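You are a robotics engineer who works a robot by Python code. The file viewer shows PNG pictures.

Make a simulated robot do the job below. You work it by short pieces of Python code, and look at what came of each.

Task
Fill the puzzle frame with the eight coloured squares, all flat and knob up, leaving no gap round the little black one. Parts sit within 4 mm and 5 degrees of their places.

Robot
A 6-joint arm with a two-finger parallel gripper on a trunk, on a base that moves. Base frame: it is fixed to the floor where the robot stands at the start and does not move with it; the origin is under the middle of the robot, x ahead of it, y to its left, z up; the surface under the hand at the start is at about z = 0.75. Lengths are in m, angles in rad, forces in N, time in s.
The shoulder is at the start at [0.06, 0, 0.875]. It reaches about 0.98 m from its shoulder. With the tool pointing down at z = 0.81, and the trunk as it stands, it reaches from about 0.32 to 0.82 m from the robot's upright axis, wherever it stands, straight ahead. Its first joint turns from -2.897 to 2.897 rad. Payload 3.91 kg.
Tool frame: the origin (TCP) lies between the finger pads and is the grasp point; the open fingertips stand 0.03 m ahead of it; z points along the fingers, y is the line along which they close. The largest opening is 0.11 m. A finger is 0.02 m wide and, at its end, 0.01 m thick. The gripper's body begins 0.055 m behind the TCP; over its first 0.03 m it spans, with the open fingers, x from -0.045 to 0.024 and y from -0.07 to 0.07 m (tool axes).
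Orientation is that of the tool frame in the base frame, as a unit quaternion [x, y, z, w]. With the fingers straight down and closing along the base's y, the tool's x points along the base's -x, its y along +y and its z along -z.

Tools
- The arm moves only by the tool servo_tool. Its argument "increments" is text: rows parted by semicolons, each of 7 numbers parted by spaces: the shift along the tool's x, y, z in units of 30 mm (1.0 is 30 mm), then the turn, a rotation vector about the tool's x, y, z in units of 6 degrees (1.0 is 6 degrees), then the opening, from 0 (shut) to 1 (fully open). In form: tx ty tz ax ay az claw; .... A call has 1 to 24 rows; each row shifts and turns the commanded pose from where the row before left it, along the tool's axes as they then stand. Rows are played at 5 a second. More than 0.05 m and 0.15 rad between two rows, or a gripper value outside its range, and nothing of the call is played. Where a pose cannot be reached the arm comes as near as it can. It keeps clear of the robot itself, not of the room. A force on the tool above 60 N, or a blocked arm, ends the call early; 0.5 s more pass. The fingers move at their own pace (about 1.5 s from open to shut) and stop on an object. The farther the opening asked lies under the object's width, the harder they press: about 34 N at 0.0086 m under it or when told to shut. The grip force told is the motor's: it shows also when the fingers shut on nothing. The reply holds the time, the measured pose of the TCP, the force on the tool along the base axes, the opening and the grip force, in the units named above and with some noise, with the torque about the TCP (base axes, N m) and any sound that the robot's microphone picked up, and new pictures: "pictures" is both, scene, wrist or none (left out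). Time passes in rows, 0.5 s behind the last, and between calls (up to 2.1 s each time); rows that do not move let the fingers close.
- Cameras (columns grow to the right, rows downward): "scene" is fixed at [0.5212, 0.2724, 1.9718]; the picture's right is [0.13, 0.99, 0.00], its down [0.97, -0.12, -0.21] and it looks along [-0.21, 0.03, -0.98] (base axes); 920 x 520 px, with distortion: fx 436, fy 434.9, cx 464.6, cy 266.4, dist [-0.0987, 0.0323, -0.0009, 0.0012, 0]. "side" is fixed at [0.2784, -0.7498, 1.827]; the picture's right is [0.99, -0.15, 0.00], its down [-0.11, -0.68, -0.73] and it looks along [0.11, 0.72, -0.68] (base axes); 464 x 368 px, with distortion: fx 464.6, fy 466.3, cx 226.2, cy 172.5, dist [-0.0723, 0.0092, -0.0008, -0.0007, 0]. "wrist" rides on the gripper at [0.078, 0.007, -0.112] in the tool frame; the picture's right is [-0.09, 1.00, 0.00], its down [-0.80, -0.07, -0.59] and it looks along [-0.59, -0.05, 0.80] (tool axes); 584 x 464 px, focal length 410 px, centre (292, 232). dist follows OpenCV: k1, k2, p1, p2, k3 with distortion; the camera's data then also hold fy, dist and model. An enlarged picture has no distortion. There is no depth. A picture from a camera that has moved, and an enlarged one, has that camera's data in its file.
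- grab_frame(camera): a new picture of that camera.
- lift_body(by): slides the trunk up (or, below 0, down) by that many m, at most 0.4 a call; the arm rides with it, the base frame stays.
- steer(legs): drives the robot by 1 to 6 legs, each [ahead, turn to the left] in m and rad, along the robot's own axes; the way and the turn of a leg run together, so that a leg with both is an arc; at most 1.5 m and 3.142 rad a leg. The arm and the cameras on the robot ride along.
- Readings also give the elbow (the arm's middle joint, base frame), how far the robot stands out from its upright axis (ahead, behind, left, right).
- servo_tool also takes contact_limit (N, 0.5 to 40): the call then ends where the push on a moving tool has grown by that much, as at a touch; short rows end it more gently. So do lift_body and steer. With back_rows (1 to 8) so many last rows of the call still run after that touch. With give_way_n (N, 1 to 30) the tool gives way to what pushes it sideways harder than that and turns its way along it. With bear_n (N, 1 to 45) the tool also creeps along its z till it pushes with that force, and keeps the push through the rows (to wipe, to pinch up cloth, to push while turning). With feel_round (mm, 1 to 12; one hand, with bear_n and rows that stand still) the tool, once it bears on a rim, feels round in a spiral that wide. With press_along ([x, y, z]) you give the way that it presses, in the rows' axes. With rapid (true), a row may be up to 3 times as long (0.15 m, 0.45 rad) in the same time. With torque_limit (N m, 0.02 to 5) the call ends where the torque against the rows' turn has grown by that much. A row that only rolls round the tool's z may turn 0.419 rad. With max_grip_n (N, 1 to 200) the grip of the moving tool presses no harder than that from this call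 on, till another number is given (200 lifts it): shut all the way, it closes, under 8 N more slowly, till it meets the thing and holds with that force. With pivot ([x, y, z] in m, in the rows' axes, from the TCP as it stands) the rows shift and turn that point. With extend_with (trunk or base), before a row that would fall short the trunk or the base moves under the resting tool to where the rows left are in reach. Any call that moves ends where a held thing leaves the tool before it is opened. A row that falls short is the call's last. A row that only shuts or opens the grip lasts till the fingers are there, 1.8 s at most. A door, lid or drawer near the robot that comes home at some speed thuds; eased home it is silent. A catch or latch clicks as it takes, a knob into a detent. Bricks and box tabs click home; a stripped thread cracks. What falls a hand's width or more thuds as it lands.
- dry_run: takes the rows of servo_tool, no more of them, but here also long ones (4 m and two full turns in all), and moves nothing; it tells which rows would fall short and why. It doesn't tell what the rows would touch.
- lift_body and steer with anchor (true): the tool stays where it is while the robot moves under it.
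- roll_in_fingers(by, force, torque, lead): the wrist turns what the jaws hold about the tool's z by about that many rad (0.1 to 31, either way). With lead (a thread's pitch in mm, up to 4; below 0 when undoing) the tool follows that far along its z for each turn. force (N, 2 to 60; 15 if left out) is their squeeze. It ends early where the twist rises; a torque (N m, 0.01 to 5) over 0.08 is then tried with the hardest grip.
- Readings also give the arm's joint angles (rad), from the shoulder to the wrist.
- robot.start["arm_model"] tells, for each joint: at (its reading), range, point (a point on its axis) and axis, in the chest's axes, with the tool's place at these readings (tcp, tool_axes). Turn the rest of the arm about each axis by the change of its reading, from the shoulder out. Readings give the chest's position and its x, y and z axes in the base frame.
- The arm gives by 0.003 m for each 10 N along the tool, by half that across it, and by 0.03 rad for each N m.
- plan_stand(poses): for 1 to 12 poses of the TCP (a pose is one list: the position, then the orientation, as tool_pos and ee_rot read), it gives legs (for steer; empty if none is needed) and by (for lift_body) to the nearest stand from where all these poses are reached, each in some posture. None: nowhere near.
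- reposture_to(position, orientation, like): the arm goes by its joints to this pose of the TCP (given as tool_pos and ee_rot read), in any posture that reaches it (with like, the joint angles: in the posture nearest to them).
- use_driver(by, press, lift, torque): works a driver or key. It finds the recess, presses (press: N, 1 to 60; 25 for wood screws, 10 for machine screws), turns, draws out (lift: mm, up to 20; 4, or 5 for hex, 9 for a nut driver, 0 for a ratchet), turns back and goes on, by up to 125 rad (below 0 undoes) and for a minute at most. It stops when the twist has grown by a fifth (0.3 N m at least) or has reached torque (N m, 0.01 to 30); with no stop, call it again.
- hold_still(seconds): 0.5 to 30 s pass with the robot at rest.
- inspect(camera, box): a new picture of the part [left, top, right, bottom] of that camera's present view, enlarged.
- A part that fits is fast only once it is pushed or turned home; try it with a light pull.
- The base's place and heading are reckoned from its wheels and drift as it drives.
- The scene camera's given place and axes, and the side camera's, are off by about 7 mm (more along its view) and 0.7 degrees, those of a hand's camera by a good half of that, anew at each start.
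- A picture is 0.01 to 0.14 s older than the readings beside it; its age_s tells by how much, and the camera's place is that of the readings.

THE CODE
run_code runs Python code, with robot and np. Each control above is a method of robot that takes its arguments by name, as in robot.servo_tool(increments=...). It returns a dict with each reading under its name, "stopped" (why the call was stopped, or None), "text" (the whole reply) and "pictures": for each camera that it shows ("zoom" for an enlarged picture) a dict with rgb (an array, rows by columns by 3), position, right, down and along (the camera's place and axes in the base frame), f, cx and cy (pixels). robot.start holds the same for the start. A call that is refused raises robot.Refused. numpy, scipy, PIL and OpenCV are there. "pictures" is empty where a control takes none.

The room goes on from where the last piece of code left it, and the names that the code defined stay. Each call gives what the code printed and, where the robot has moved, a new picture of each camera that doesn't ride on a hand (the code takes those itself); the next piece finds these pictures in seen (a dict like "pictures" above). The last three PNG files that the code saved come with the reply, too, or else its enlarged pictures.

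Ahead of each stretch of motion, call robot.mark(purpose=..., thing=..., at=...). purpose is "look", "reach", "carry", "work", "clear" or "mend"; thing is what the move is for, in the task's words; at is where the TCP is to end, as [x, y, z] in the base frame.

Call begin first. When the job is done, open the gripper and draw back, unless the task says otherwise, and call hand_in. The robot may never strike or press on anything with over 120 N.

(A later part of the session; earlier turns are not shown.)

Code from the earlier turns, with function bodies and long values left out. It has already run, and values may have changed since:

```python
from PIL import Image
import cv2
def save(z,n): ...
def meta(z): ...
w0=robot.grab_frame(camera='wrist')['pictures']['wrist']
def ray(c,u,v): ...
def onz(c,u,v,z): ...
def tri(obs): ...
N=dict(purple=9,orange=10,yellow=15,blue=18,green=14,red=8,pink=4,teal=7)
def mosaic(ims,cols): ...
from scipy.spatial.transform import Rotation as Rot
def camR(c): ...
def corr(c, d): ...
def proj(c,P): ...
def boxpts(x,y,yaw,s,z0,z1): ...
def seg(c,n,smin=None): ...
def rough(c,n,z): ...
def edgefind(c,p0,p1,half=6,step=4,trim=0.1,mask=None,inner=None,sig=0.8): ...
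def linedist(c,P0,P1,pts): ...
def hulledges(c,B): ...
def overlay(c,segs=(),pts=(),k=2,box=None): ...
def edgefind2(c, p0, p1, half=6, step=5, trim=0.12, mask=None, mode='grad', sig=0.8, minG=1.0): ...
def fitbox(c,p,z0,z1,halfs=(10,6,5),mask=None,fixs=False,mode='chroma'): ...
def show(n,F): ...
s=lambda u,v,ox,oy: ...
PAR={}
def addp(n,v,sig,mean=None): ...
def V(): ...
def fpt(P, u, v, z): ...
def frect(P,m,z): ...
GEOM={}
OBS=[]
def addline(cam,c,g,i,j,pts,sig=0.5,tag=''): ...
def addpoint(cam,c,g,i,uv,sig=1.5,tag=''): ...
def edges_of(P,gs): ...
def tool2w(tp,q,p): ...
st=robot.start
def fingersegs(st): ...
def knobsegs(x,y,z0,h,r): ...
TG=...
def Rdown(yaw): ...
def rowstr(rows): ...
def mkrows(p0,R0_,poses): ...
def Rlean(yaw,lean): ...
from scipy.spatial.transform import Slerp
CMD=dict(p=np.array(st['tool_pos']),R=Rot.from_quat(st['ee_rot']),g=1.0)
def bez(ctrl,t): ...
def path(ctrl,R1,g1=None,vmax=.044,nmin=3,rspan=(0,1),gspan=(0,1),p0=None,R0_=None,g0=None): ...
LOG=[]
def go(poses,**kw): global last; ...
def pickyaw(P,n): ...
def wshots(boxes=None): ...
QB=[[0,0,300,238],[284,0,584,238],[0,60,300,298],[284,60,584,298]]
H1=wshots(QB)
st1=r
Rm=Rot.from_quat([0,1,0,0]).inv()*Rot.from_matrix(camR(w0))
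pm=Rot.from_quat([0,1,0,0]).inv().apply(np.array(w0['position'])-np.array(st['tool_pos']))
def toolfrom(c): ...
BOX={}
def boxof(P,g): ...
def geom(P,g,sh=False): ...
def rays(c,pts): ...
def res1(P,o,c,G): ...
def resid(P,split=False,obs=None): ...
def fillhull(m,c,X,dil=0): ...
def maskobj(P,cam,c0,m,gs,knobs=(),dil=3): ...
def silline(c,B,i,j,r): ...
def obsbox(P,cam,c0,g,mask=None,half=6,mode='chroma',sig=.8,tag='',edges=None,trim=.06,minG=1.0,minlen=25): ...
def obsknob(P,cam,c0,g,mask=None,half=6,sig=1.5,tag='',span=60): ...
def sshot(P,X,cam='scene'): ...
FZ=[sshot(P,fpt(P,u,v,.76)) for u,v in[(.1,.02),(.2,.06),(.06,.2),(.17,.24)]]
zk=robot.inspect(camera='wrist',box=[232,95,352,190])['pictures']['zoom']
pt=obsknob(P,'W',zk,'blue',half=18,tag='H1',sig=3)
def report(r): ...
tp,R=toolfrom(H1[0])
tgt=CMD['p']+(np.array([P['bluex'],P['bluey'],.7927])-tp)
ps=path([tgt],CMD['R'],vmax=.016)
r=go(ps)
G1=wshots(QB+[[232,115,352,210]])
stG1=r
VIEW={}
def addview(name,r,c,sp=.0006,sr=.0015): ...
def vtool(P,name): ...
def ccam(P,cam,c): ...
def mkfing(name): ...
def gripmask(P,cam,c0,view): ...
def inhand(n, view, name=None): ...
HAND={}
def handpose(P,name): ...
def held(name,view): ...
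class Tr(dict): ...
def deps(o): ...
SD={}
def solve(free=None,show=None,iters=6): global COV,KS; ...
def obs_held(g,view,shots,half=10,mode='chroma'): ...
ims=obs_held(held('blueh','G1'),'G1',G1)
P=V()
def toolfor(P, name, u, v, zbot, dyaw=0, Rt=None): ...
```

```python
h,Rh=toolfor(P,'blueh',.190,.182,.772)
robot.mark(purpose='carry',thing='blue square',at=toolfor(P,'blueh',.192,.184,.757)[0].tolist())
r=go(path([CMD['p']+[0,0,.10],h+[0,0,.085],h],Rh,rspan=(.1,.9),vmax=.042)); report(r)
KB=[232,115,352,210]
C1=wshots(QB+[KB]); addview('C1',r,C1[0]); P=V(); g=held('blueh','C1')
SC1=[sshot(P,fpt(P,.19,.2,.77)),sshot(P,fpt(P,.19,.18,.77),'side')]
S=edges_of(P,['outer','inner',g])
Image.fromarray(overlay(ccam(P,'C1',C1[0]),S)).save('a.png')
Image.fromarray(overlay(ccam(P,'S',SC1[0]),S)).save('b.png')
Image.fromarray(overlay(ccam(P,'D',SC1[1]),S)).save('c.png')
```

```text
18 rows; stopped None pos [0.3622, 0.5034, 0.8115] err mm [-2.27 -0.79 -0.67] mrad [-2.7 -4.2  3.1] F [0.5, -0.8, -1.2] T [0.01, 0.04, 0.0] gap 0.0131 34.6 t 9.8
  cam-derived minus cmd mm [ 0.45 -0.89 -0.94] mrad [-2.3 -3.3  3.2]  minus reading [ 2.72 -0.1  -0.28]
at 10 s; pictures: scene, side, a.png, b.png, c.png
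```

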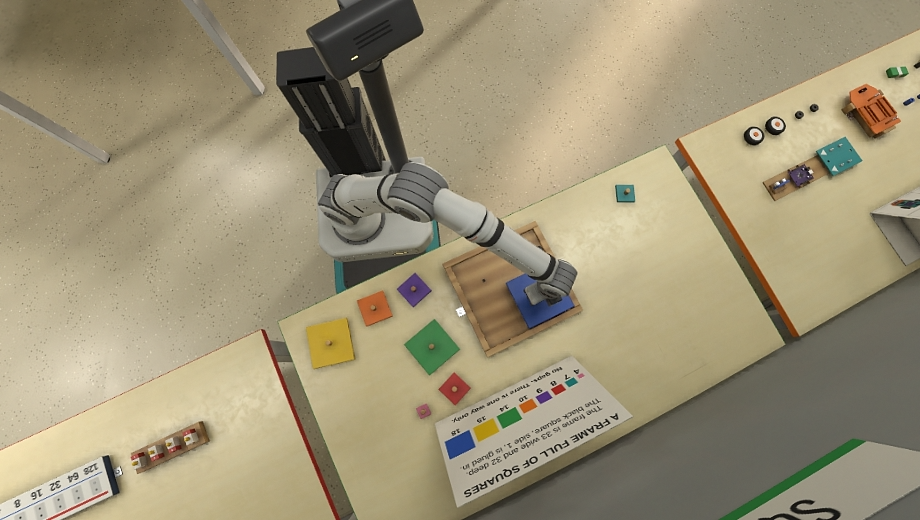

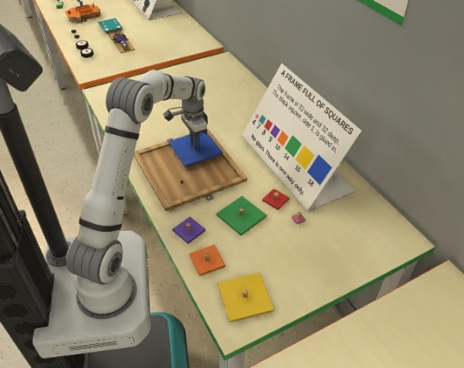

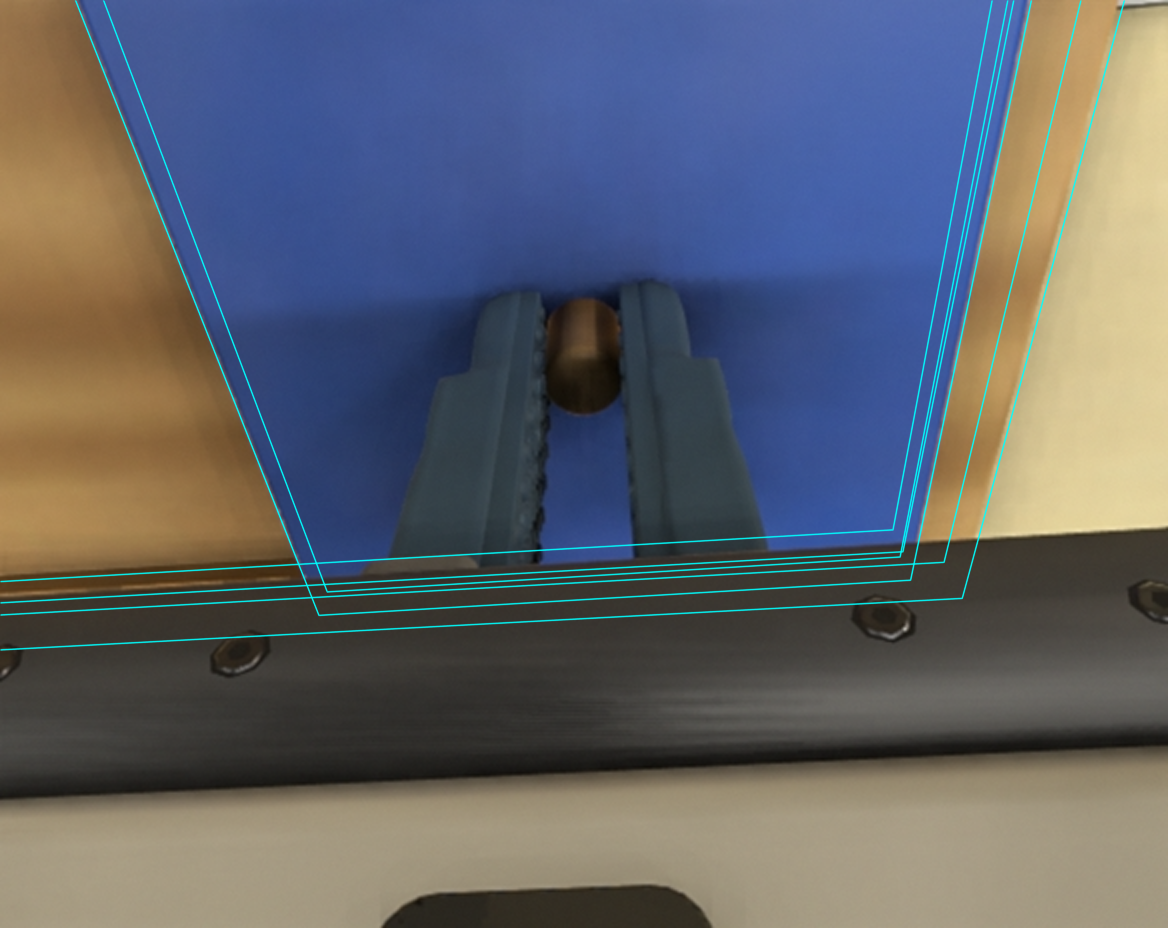

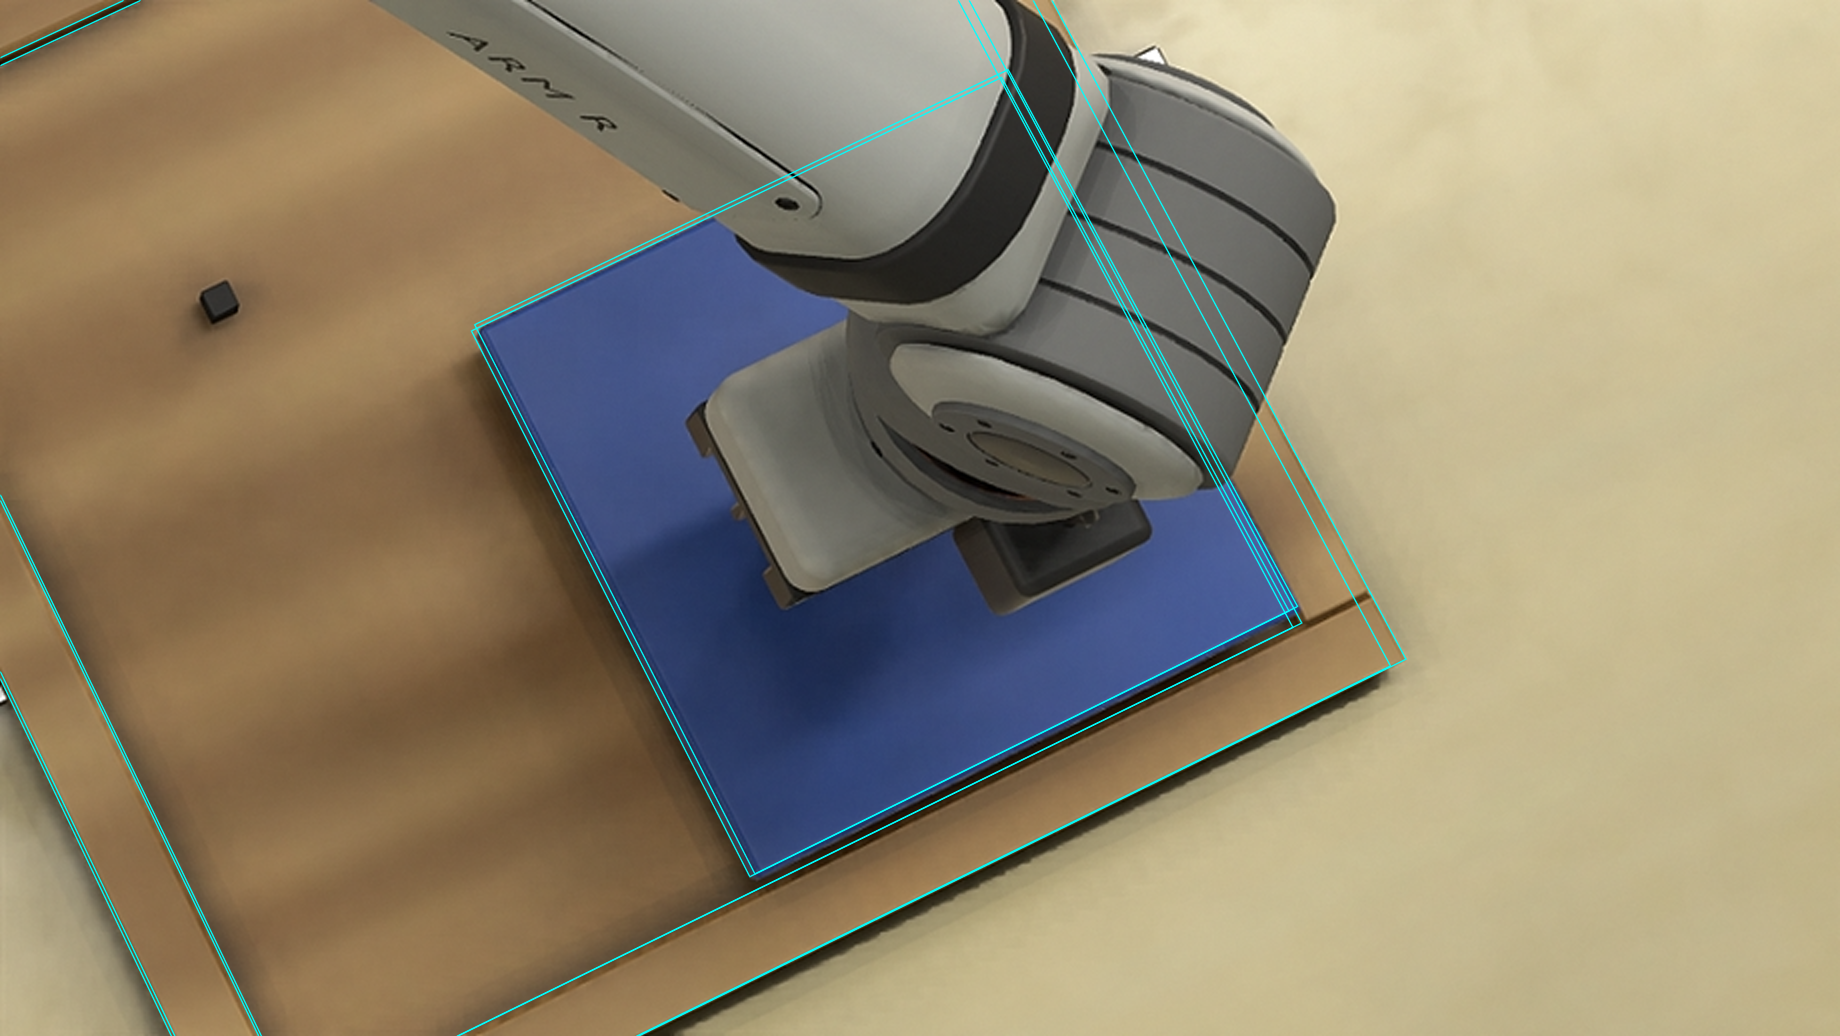

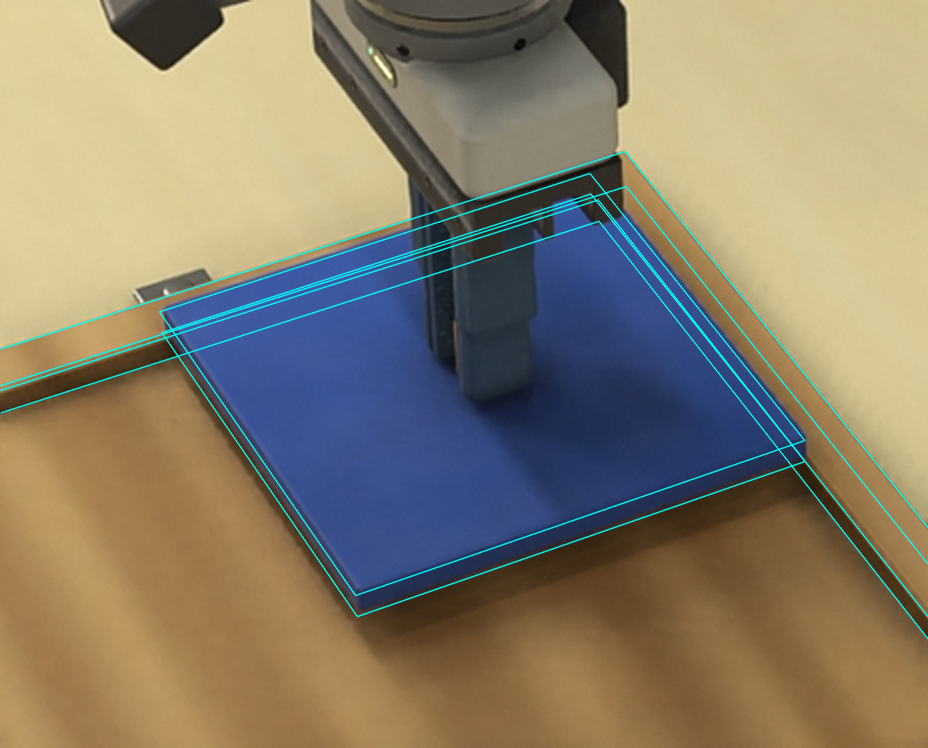

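```python
def addview(name,r,c,sp=.0008,sr=.0018):
    tp,R=toolfrom(c); Rr=Rot.from_quat(r['ee_rot'])
    VIEW[name]=((tp+np.array(r['tool_pos'])+CMD['p']*.6)/2.6, R*Rot.from_rotvec((R.inv()*Rr).as_rotvec()*.4), r['finger_gap'],dict(CMD))
    for k in range(6): addp(f'{name}_{k}',0,sp if k<3 else sr)
addview('C1',last,C1[0])
for v in('H0','H1','G1'):
    for k in range(3): PAR[f'{v}_{k}'][2]=.0008
def greymask(c0):
    h=cv2.cvtColor(cv2.GaussianBlur(c0['rgb'],(0,0),1.5),cv2.COLOR_RGB2HSV)
    m=((h[...,1]<48)).astype(np.uint8); m=cv2.morphologyEx(m,cv2.MORPH_OPEN,np.ones((9,9),np.uint8))
    return cv2.dilate(m,np.ones((7,7),np.uint8))
def colorname(g): return g if g in N else [n for n in N if g.startswith(n)][0]
def obsbox(P,cam,c0,g,mask=None,half=6,mode='chroma',sig=.8,tag='',edges=None,trim=.06,minG=1.0,minlen=25):
    c=ccam(P,cam,c0); B=geom(P,g,True); fr=g in('outer','inner'); r=P['fbr'] if fr else P['br']; allp=[]
    need=None if fr or g=='black' else seg(c0,colorname(g),smin=dict(orange=150,yellow=150,pink=60).get(colorname(g),80))
    for i,j in (edges or hulledges(c,B)):
        if abs(i-j)==4: continue
        a,b=silline(c,B,i,j,r)
        pt=edgefind2(c0,a,b,half=half,mask=mask,mode=mode,trim=trim,minG=minG,step=4,sig=1.0)
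        if need is not None and len(pt):
            t=(b-a)/np.linalg.norm(b-a); q=np.round(pt-5*np.array([t[1],-t[0]])).astype(int)
            q[:,0]=q[:,0].clip(0,need.shape[1]-1); q[:,1]=q[:,1].clip(0,need.shape[0]-1); pt=pt[need[q[:,1],q[:,0]]>0]
        if len(pt)>=5 and np.linalg.norm(pt[0]-pt[-1])>minlen:
            k=len(OBS); addline(cam,c0,g,i,j,pt,sig,tag)
            if len(OBS)>k: allp+=list(pt)
    return allp
def topedges(P,cam,c0,g): return [e for e in hulledges(ccam(P,cam,c0),geom(P,g,True)) if max(e)<4]
def droptag(t): OBS[:]=[o for o in OBS if o['tag']!=t]
def measure(view,shots,fixed,g=None,others=(),half=10,halff=6,frame=True,knobs=None):
    droptag(view); P=V(); ims=[]; ims2=[]
    gs=([g] if g else [])
    for z in shots[1:5]:
        m=gripmask(P,view,z,view); pt=[]
        if g: pt+=obsbox(P,view,z,g,m,half=half,sig=1,tag=view)
        m2=maskobj(P,view,z,m,gs,knobs=others,dil=2)
        for o in others: pt+=obsbox(P,view,z,o,m2,half=half,sig=1,tag=view)
        if frame: pt+=obsbox(P,view,z,'outer',m2,half=half,mode='grad',sig=1,tag=view,edges=topedges(P,view,z,'outer'))
        ims.append(overlay(z,pts=pt,k=1))
    if g and len(shots)>5:
        z=shots[5]; pt=obsknob(P,view,z,g,half=22,tag=view,sig=3,span=45); ims.append(overlay(z,pts=pt,k=1))
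    for cam,z in zip('SD',fixed):
        m=greymask(z)|gripmask(P,cam,z,view); pt=[]
        if g: pt+=obsbox(P,cam,z,g,m,half=halff,sig=.6,tag=view)
        m2=maskobj(P,cam,z,m,gs,knobs=others,dil=1)
        for o in others: pt+=obsbox(P,cam,z,o,m2,half=min(halff,4),sig=.6,tag=view)
        if frame: pt+=obsbox(P,cam,z,'outer',m2,half=4,mode='grad',sig=.6,tag=view,edges=topedges(P,cam,z,'outer'))
        ims2.append(overlay(z,pts=pt,k=1))
    Image.fromarray(mosaic(ims,3)).save('a.png')
    if ims2: Image.fromarray(mosaic(ims2,2)).save('b.png')
def inframe(P,g):
    c,R,sd,th=boxof(P,g); a=P['fa']; d=c-fpt(P,0,0,0); Rr=Rot.from_euler('z',-a)*R
    ex=Rr.apply([1,0,0]); nz=Rr.apply([0,0,1])*np.sign(Rr.apply([0,0,1])[2])
    return np.array([-d[0]*np.sin(a)+d[1]*np.cos(a),d[0]*np.cos(a)+d[1]*np.sin(a),c[2]-th/2-P['zt']-P['ff'],(np.arctan2(ex[1],ex[0])+np.pi/4)%(np.pi/2)-np.pi/4,nz[1],nz[0]])
def tell(g):
    P=V(); x=inframe(P,g); n=colorname(g); J=np.zeros((6,len(KS)))
    for a,k in enumerate(KS):
        Q=dict(P);Q[k]+=1e-6; J[:,a]=(inframe(Q,g)-x)/1e-6
    sd=np.sqrt(np.diag(J@COV@J.T)); y=x.copy(); y[:2]-=np.array(TG[n])*P['unit']
    print(g,'du,dv,above floor (mm), yaw, tilts (mrad):',(y*1000).round(2),'±',(sd*1000).round(2)); return y
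g=held('blueh','C1')
for it in range(2):
    measure('C1',C1,SC1,g,halff=7 if it==0 else 5); solve(show=['W','blueh','C1','zt','th','cl','f'] if it else None)
tell(g)
```

```text
rms 0.8 n 135 outliers 4
rms 0.8 n 135 outliers 4
W0 -0.10±0.38; W1 3.94±0.48; W2 6.24±0.61; W3 -0.14±2.01; W4 1.78±1.90; W5 -5.11±1.53; zt 751.05±0.80; th 8.08±0.44; cl 1.14±0.15; fx 331.43±0.65; fy 431.63±0.61; fa 327.63±1.53; fe -0.23±0.26; fw 18.09±0.21; ff 5.68±0.75; fh 14.29±0.40; fbr 0.33±0.42; blueh0 0.02±0.40; blueh3 1.50±2.36; blueh1 -0.11±0.18; blueh4 -1.05±2.80; blueh2 36.23±0.53; blueh5 0.34±2.10; C1_0 0.41±0.61; C1_1 0.18±0.59; C1_2 0.26±0.55; C1_3 0.78±1.62; C1_4 0.04±1.69; C1_5 -0.12±1.56
blueh@C1 du,dv,above floor (mm), yaw, tilts (mrad): [-2.47 -1.88 14.82  2.69  0.93 -3.48] ± [0.35 0.31 0.79 1.93 2.4  2.98]
at 10 s; pictures: a.png, b.png
```

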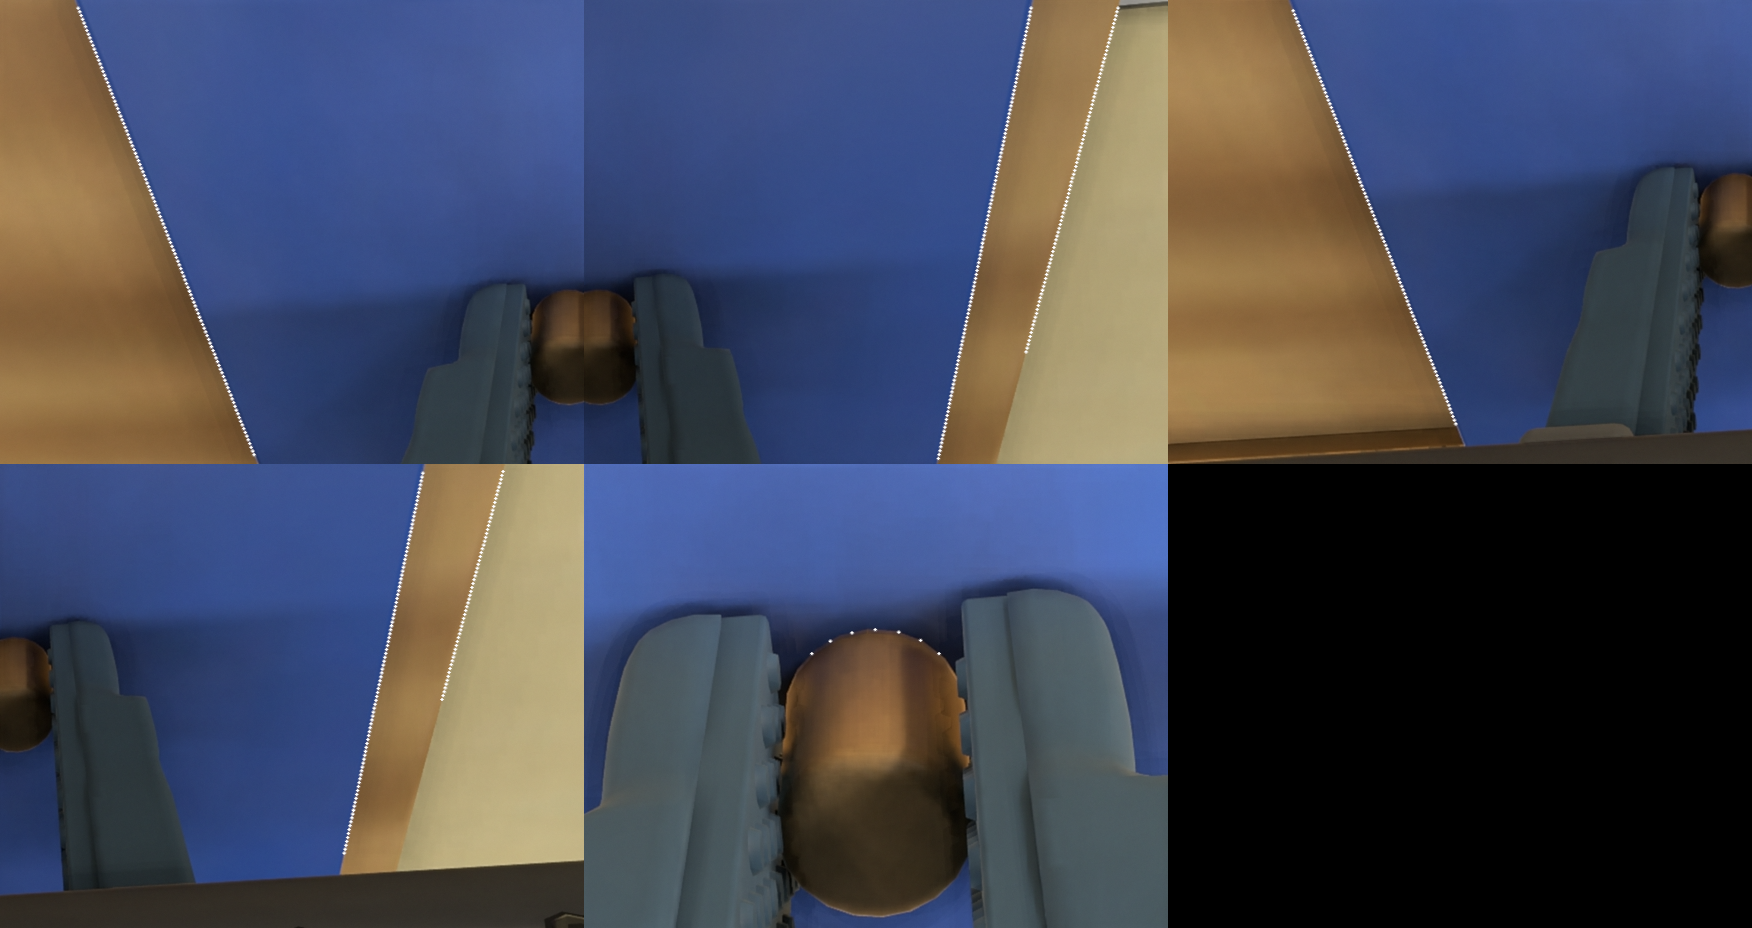

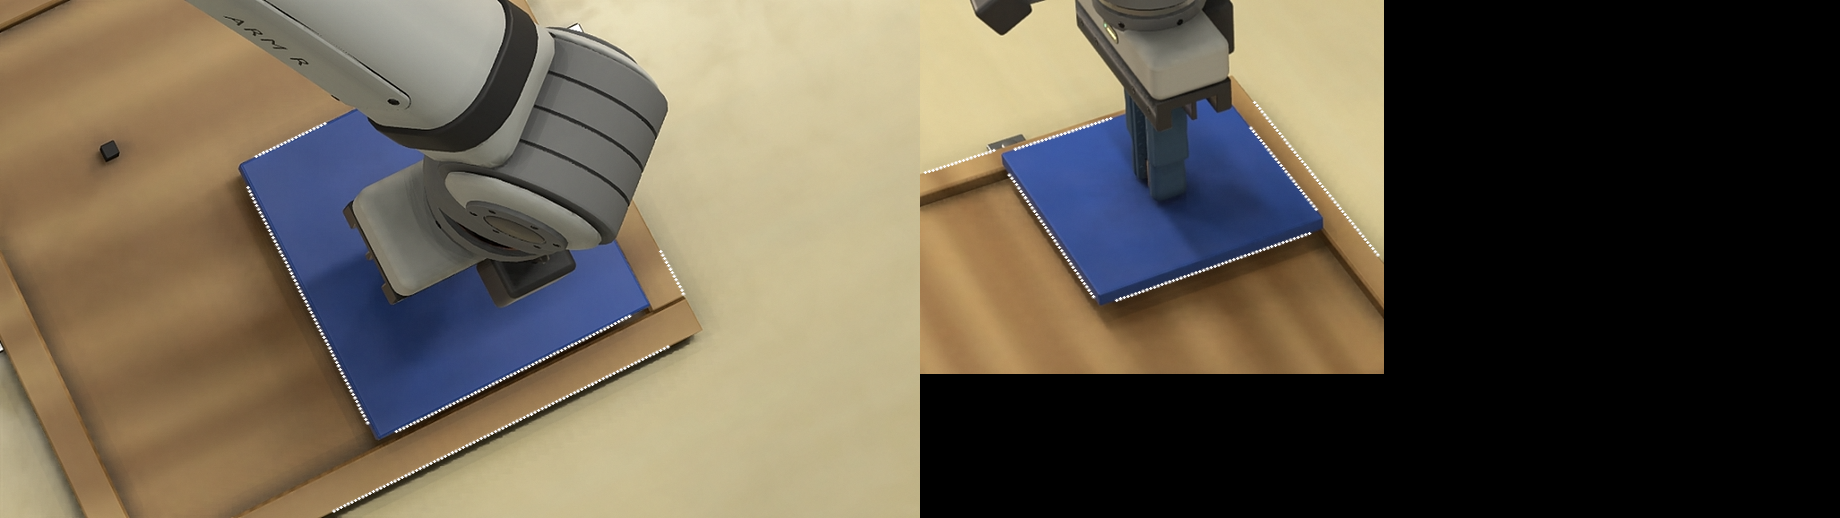

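```python
def relpose(view,g,du,dv,dz,level=True,yaw=0.):
    # commanded pose that moves the held piece from what was measured in this view to (du,dv,dz), square to the frame
    P=V(); n=colorname(g); c,R,sd,th=boxof(P,g); tp,Rt=vtool(P,view); cm=VIEW[view][3]
    x=inframe(P,g); nz=R.apply([0,0,1]); nz*=np.sign(nz[2])
    dR=Rot.from_euler('z',yaw-x[3])*(Rot.from_rotvec(np.cross(nz,[0,0,1])*(level)))
    c2=fpt(P,TG[n][0]*P['unit']+du/1000,TG[n][1]*P['unit']+dv/1000,P['zt']+P['ff']+th/2+dz/1000)
    return cm['p']+(c2+dR.apply(tp-c))-tp,dR*cm['R']
def rp(view,g,L,grip=0.,**k): return [(*relpose(view,g,*x,**k),grip) for x in L]
def fuv(r):
    a=V()['fa']; F=r['ft_force']; print('  force u,v,z',round(-F[0]*np.sin(a)+F[1]*np.cos(a),1),round(F[0]*np.cos(a)+F[1]*np.sin(a),1),F[2])
ps=rp('C1',g,[(-1.2,-1.1,10),(-1,-1,5),(-.5,-.5,2),(.6,.6,1),(1.1,1.1,0),(1.1,1.1,-.6)])
robot.mark(purpose='carry',thing='blue square',at=ps[-1][0].tolist())
r=go(ps,contact_limit=10); report(r); fuv(r)
def look(view,r,n,g=None,extra=None):
    sh=wshots(QB+[KB]); addview(view,r,sh[0]); P=V(); X=fpt(P,TG[n][0]*.008,TG[n][1]*.008,.765)
    return sh,[sshot(P,X),sshot(P,X,'side')]
D1,SD1=look('D1',r,'blue'); g=held('blueh','D1')
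for it in range(2):
    measure('D1',D1,SD1,g,halff=7 if it==0 else 5); solve(show=['blueh','D1','zt','th','cl','f'] if it else None)
tell(g); save(SD1[0],'c.png')
```

```text
6 rows; stopped None pos [0.365, 0.5073, 0.7982] err mm [-1.28 -1.25  1.45] mrad [-2.1  2.4 -0.5] F [-1.3, -2.5, 2.0] T [-0.13, -0.09, 0.08] gap 0.0131 34.4 t 11.2
  cam-derived minus cmd mm [ 1.25 -0.58  1.59] mrad [-2.6  0.7 -1.7]  minus reading [2.52 0.67 0.14]
  force u,v,z -1.9 -2.0 2.0
rms 0.76 n 154 outliers 4
rms 0.76 n 154 outliers 4
D1 -2.65±1.33; zt 751.05±0.74; th 8.14±0.43; cl 1.14±0.15; fx 331.59±0.57; fy 431.79±0.51; fa 327.22±1.43; fe -0.23±0.25; fw 18.13±0.20; ff 5.71±0.74; fh 14.34±0.38; fbr 0.24±0.41; blueh0 0.06±0.40; blueh3 2.57±2.01; blueh1 -0.11±0.17; blueh4 -0.25±2.35; blueh2 36.20±0.53; blueh5 1.92±1.83; D1_0 -0.18±0.50; D1_1 -0.26±0.49; D1_2 -0.23±0.49; D1_3 0.36±1.60; D1_4 0.40±1.66; D1_5 0.91±1.52
blueh@D1 du,dv,above floor (mm), yaw, tilts (mrad): [ 0.57  0.59  0.65 -1.35 -2.49  6.01] ± [0.34 0.29 0.78 1.8  2.24 2.67]
at 11 s; pictures: scene, side, a.png, b.png, c.png
```

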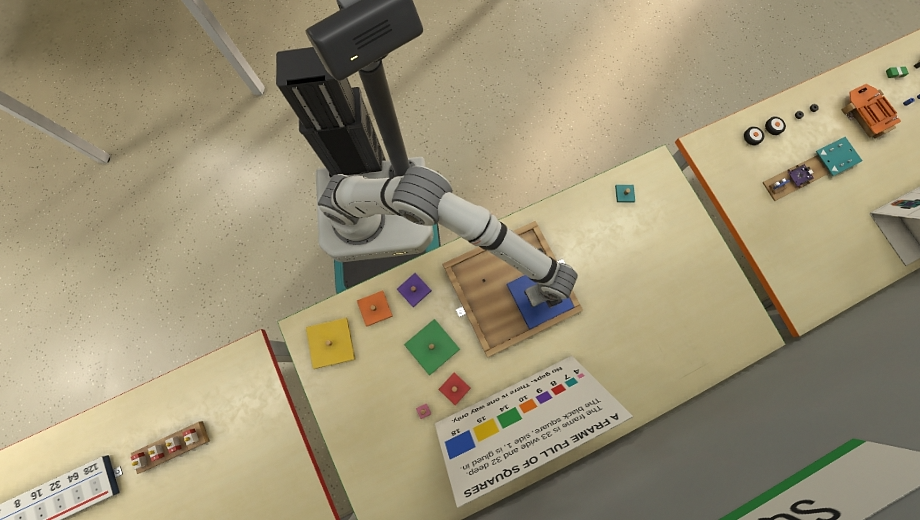

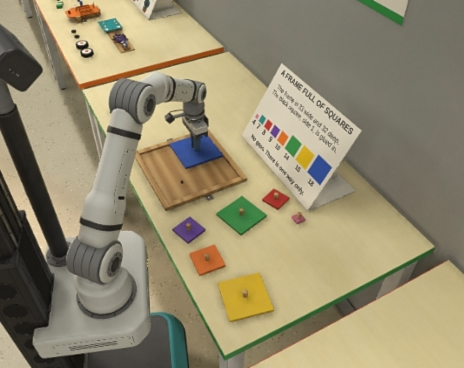

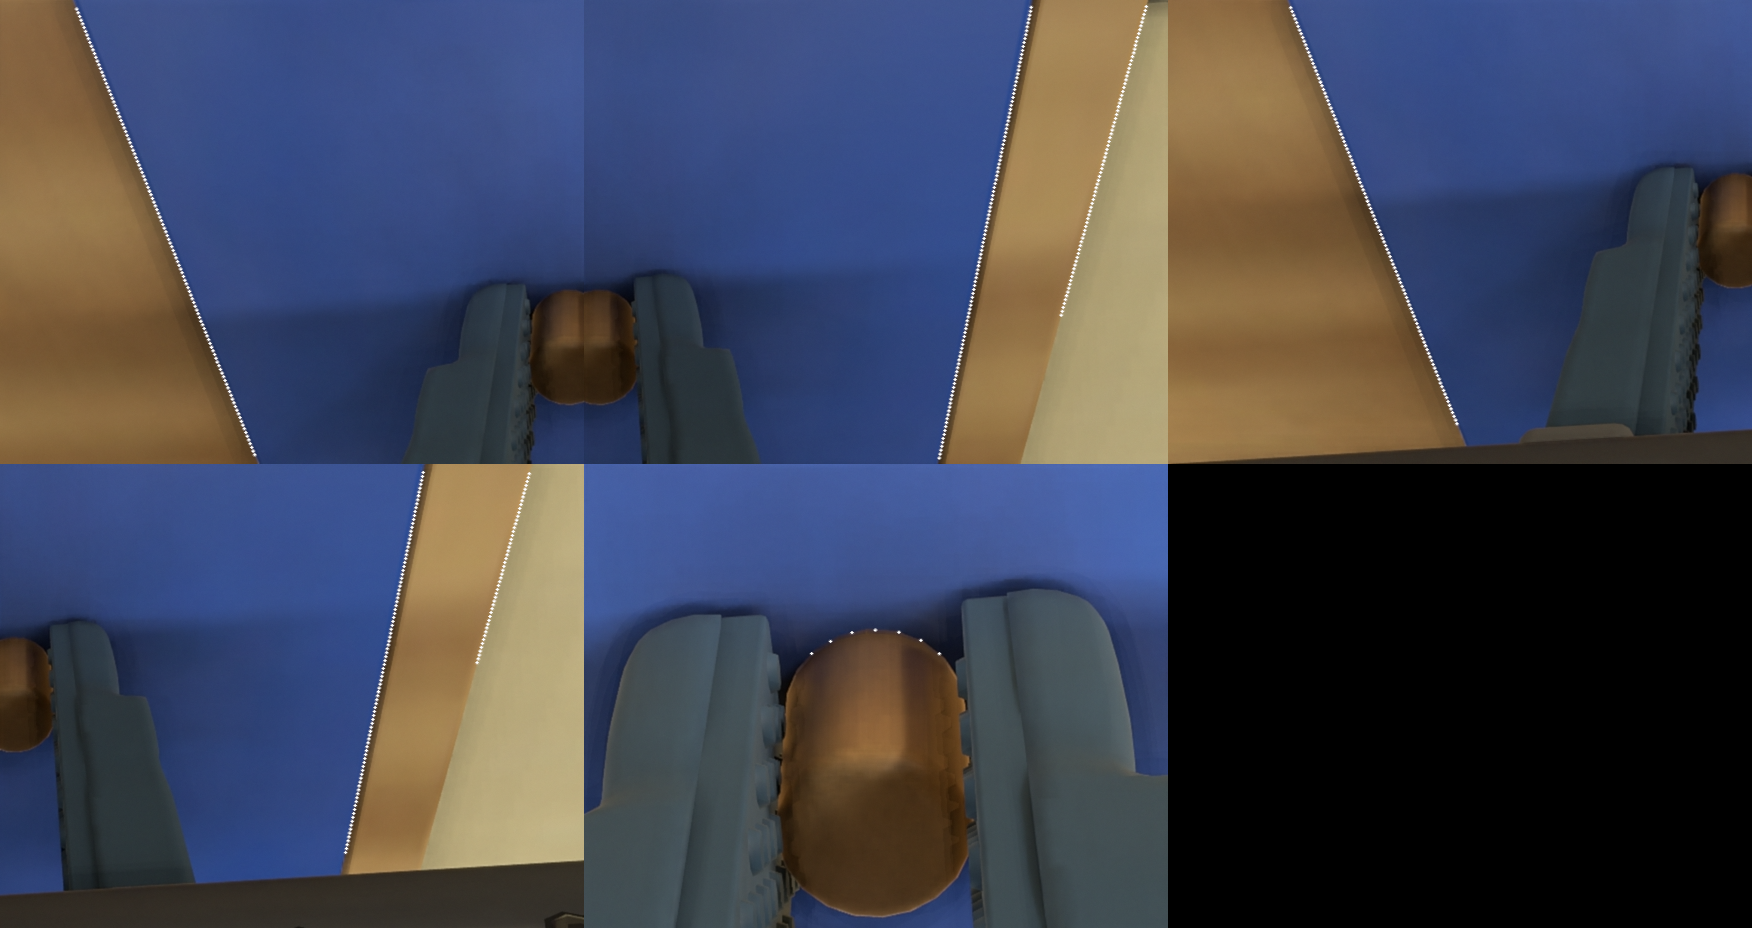

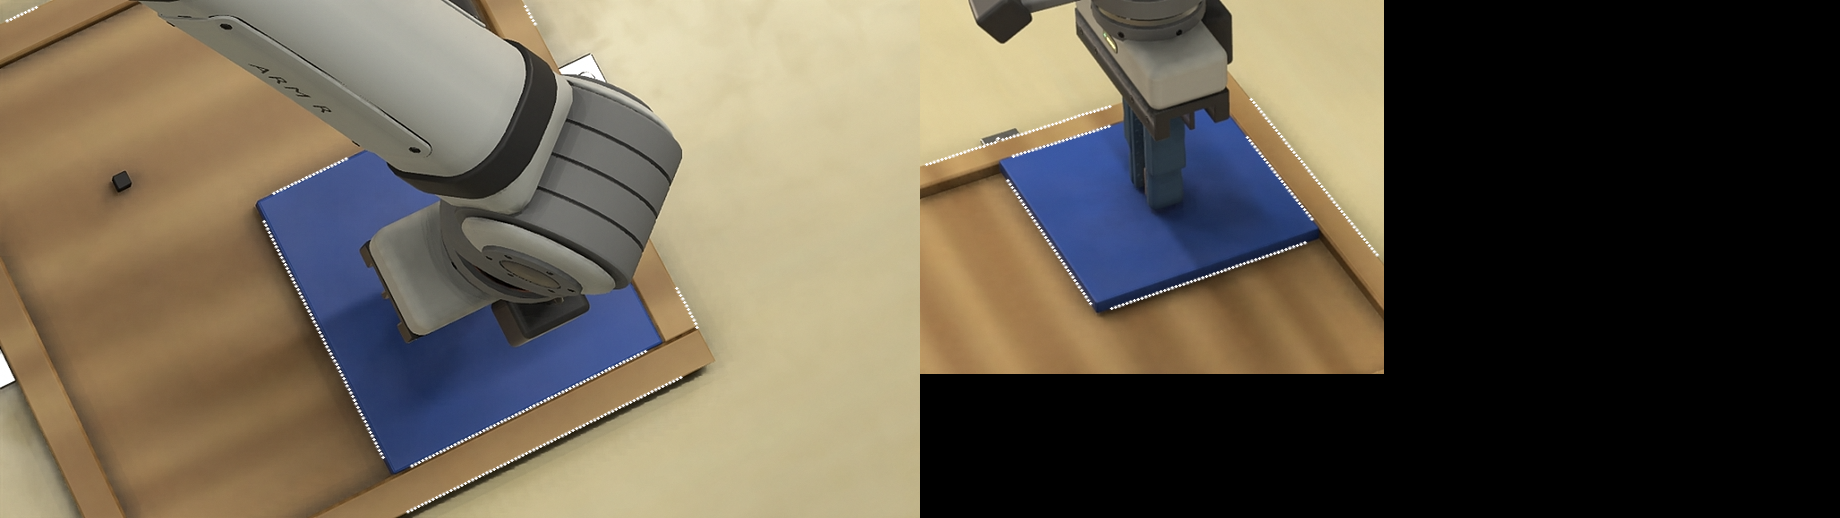

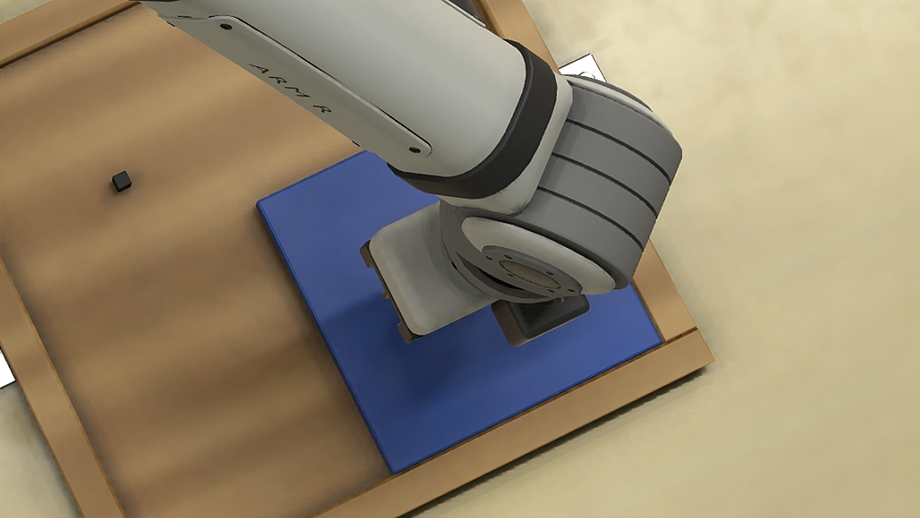

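```python
def path2(p1,R1,g1=None,pre=0.,post=0.,up0=.06,up1=.06,vmax=.044,rspan=(.1,.85),gspan=(0,.7),mid=None,nmin=4):
    p0=CMD['p'];R0_=CMD['R'];g0=CMD['g']; g1=g0 if g1 is None else g1; ez=np.array([0,0,1.]); p1=np.array(p1,float)
    a=p0+ez*pre; b=p1+ez*post
    C=np.vstack([p0,bez([a,a+ez*up0]+([mid] if mid is not None else [])+[b+ez*up1,b],np.linspace(0,1,400)),p1])
    sL=np.r_[0,np.cumsum(np.linalg.norm(np.diff(C,axis=0),axis=1)+1e-9)]; sl=Slerp([0,1],Rot.concatenate([R0_,R1]))
    for n in range(nmin,60):
        tau=(np.arange(n)+.5)/n
        v=np.sin(np.minimum(1,np.minimum(tau/min(.5,3./n),(1-tau)/min(.5,4.5/n)))*np.pi/2); f=np.cumsum(v)/v.sum()
        Pp=np.stack([np.interp(f*sL[-1],sL,C[:,k]) for k in range(3)],1)
        fr=np.clip((f-rspan[0])/(rspan[1]-rspan[0]),0,1); Rs=sl(fr)
        if np.linalg.norm(np.diff(np.vstack([p0,Pp]),axis=0),axis=1).max()<=vmax and (np.diff(np.r_[0,fr])*(R0_.inv()*R1).magnitude()).max()<=.13: break
    fg=np.clip((f-gspan[0])/(gspan[1]-gspan[0]),0,1)
    return [(Pp[k],Rs[k],g0+(g1-g0)*fg[k]) for k in range(n)]
def placed(n,g):
    P=V(); c,R,_,_=boxof(P,g); x=inframe(P,g); k=n+'p'
    addp(k+'u',x[0],.0015); addp(k+'v',x[1],.0015); addp(k+'a',x[3],.015)
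    BOX[k]=lambda P:(fpt(P,P[k+'u'],P[k+'v'],P['zt']+P['ff']+P['th']/2),Rot.from_euler('z',P['fa']+P[k+'a']),N[n]*P['unit']-P['cl'],P['th'])
    DONE.append(k)
DONE=[]
OPEN=.3
def release(n,up=.03,op=OPEN):
    p=CMD['p'];R=CMD['R']
    robot.mark(purpose='clear',thing=n+' square',at=(p+[0,0,up]).tolist())
    return go([(p,R,op),(p+[0,0,up*.3],R,op),(p+[0,0,up*.7],R,op),(p+[0,0,up],R,op)])
def reach(n,R1=None,pk=None,**kw):
    P=V(); R1=R1 or Rdown(pickyaw(P,n)); pk=np.array([P[n+'x'],P[n+'y'],.7925]) if pk is None else pk
    ps=path2(pk,R1,OPEN,**{**dict(post=.03,up0=.035,up1=.05),**kw}); ps.append((pk,R1,0.))
    robot.mark(purpose='reach',thing=n+' square',at=pk.tolist())
    r=go(ps); report(r); return r
def grasped(n,r,view):
    sh=wshots(QB+[KB]); addview(view,r,sh[0]); inhand(n,view); g=held(n+'h',view)
    for it in range(2):
        measure(view,sh,[],g,half=14 if it==0 else 7,frame=False); solve(free=[n+'h'],show=[n+'h'] if it else None)
    return sh
placed('blue',g)
release('blue')
r=reach('yellow'); G2=grasped('yellow',r,'G2')
P=V(); z=sshot(P,fpt(P,.19,.18,.765)); save(z,'b.png')
droptag('bp'); pt=obsbox(P,'S',z,'bluep',half=5,sig=.6,tag='bp',mask=maskobj(P,'S',z,greymask(z),[],['bluep'])); solve(free=['bluep']); tell('bluep')
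```

```text
4 rows; stopped None pos [0.3662, 0.5086, 0.8276] err mm [-0.08  0.05  0.85] mrad [-3.4 -1.9 -0.5] F [0.3, 0.1, 0.3] T [-0.02, -0.01, 0.0] gap 0.0329 0.1 t 13.3
19 rows; stopped None pos [0.4286, -0.095, 0.7936] err mm [-1.4  -0.15  1.1 ] mrad [ 0.1 -2.  -2.2] F [0.2, 0.8, 0.2] T [-0.02, -0.02, 0.05] gap 0.0127 33.9 t 18.0
  cam-derived minus cmd mm [-0.1  -1.14  1.9 ] mrad [ 1.4 -1.2  0. ]  minus reading [ 1.3  -0.99  0.8 ]
rms 0.09 n 5 outliers 0
rms 1.05 n 5 outliers 1
yellowh0 -1.20±0.13; yellowh3 0.66±3.57; yellowh1 -0.13±0.10; yellowh4 0.90±4.18; yellowh2 38.29±0.18; yellowh5 0.21±2.42
rms 0.5 n 4 outliers 0
bluep du,dv,above floor (mm), yaw, tilts (mrad): [ 0.72  0.54 -0.    1.39  0.    0.  ] ± [0.15 0.14 0.   2.4  0.   0.  ]
at 18 s; pictures: scene, side, a.png, b.png
```

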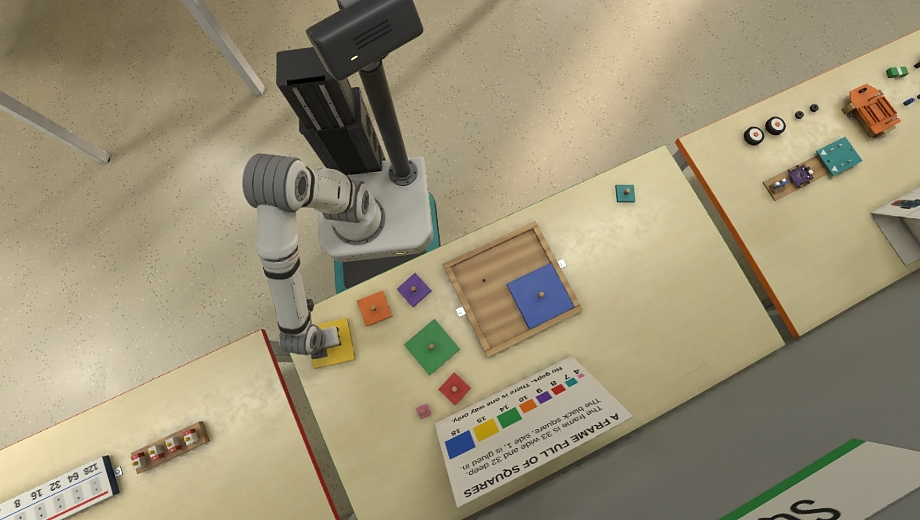

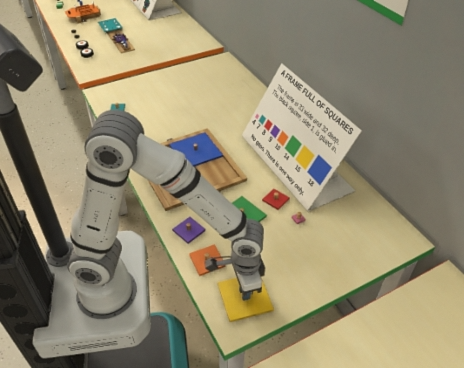

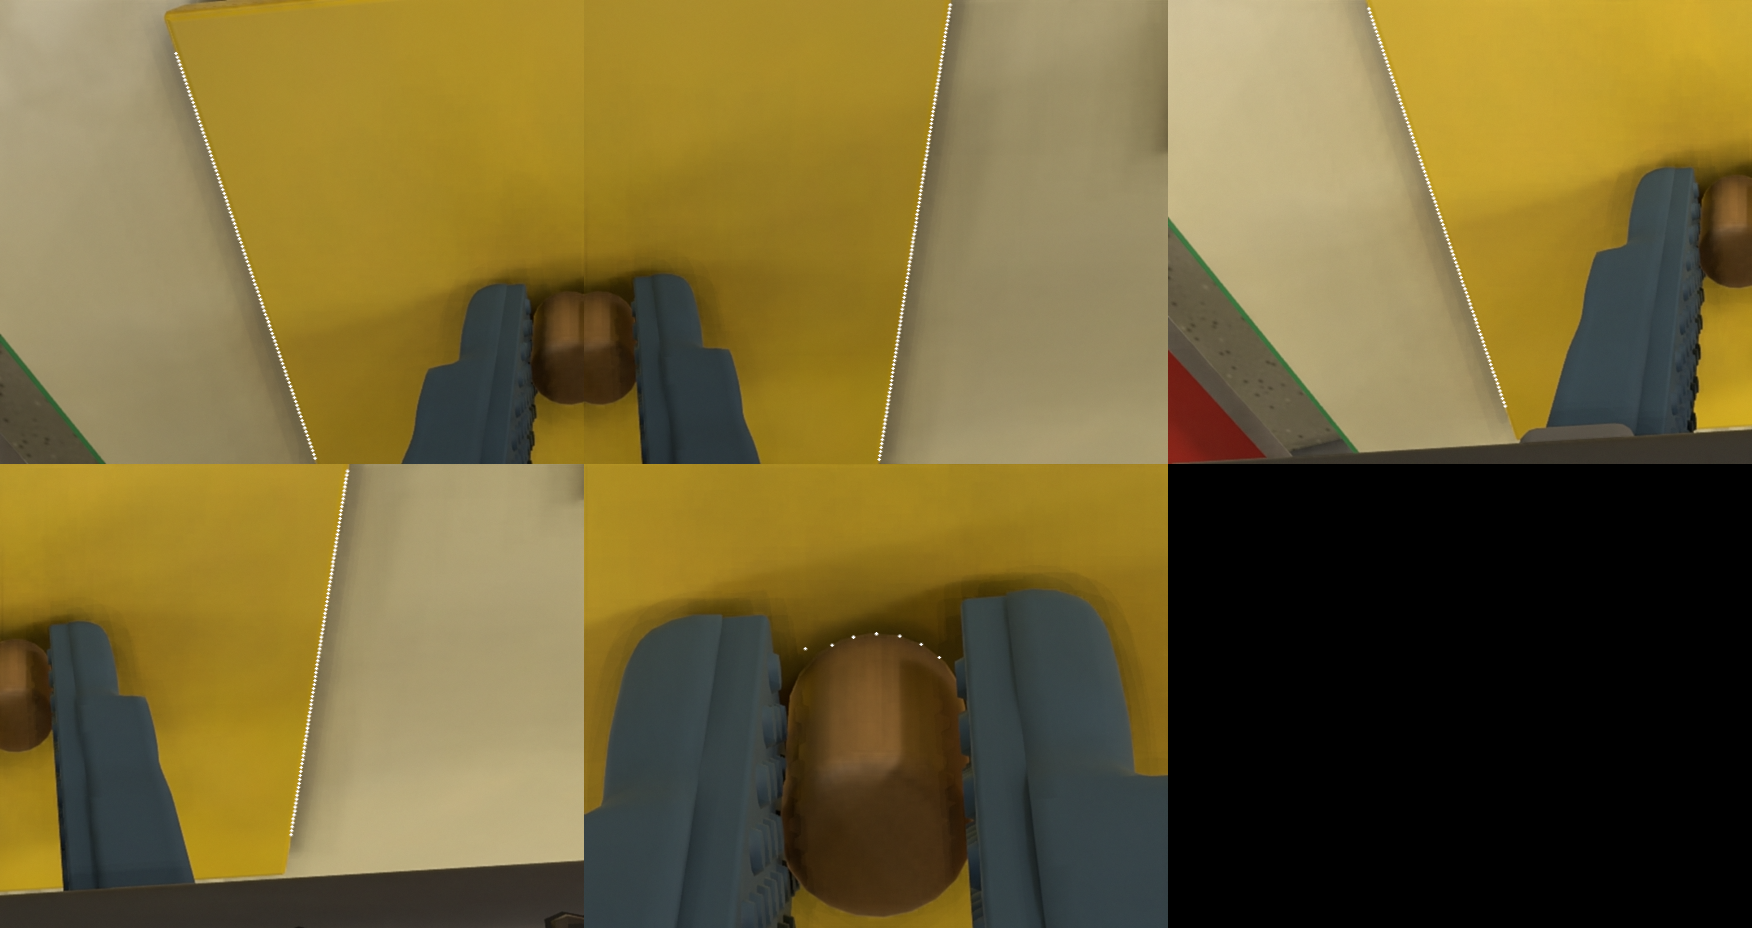

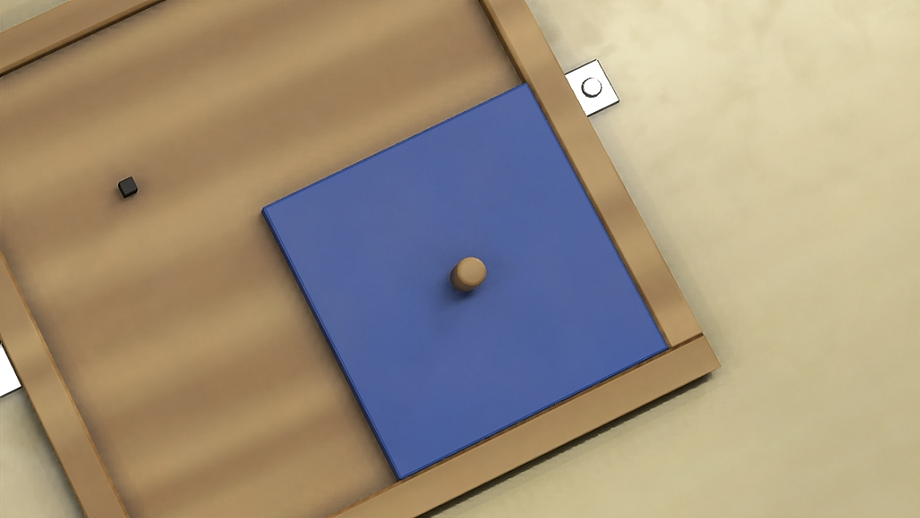

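```python
def carry(n,view,du=0,dv=0,dz=13,Rt=None,**kw):
    P=V(); u=TG[n][0]*P['unit']+du/1000; v=TG[n][1]*P['unit']+dv/1000; zf=P['zt']+P['ff']
    h,Rh=toolfor(P,n+'h',u,v,zf+dz/1000,Rt=Rt)
    robot.mark(purpose='carry',thing=n+' square',at=(h-[0,0,dz/1000]).tolist())
    r=go(path2(h,Rh,**{**dict(pre=.015,post=.01,up0=.06,up1=.055,vmax=.042),**kw})); report(r)
    return r
def assess(n,r,view,others=None,full=False):
    sh,fx=look(view,r,n); g=held(n+'h',view); others=DONE if others is None else others
    SHOT[view]=(sh,fx)
    for it in range(3):
        measure(view,sh,fx,g,others=others,half=[14,8,6][it],halff=[7,5,4][it])
        solve(free=None if (full and it==2) else [n+'h',view+'_']+list(others),show=[n+'h',view+'_']+(['zt','th','cl','f','W'] if full else []) if it==2 else None)
    for o in others: tell(o)
    return g,tell(g)
SHOT={}
r=carry('yellow','C2',.5,-1); g,x=assess('yellow',r,'C2',full=True)
```

```text
16 rows; stopped None pos [0.418, 0.3867, 0.8124] err mm [1.18 1.42 0.28] mrad [ 0.8  4.7 -2.8] F [-0.6, 0.5, -1.2] T [0.0, 0.02, -0.02] gap 0.0127 33.7 t 21.6
  cam-derived minus cmd mm [1.86 0.57 0.22] mrad [-1.2  4.4 -2.8]  minus reading [ 0.69 -0.84 -0.06]
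rms 2.08 n 26 outliers 8
rms 1.32 n 26 outliers 5
rms 0.88 n 183 outliers 9
W0 -0.11±0.34; W1 3.80±0.43; W2 6.36±0.49; W3 -0.53±1.75; W4 1.97±1.71; W5 -5.36±1.41; zt 750.90±0.61; th 8.35±0.42; cl 1.15±0.14; fx 331.70±0.53; fy 431.84±0.46; fa 327.32±1.41; fe -0.22±0.24; fw 18.14±0.20; ff 5.88±0.42; fh 14.44±0.37; fbr 0.20±0.40; yellowh0 -1.01±0.38; yellowh3 9.28±2.80; yellowh1 -0.20±0.17; yellowh4 -0.16±3.19; yellowh2 38.33±0.41; yellowh5 1.20±2.16; C2_0 -0.13±0.41; C2_1 -0.10±0.41; C2_2 -0.30±0.43; C2_3 0.85±1.59; C2_4 0.23±1.70; C2_5 0.71±1.52
bluep du,dv,above floor (mm), yaw, tilts (mrad): [0.62 0.52 0.   1.05 0.   0.  ] ± [0.31 0.28 0.   2.01 0.   0.  ]
yellowh@C2 du,dv,above floor (mm), yaw, tilts (mrad): [  0.78  -0.28  12.71  -1.19 -10.59   3.27] ± [0.22 0.31 0.39 2.1  2.9  3.38]
at 22 s; pictures: scene, side, a.png, b.png
```

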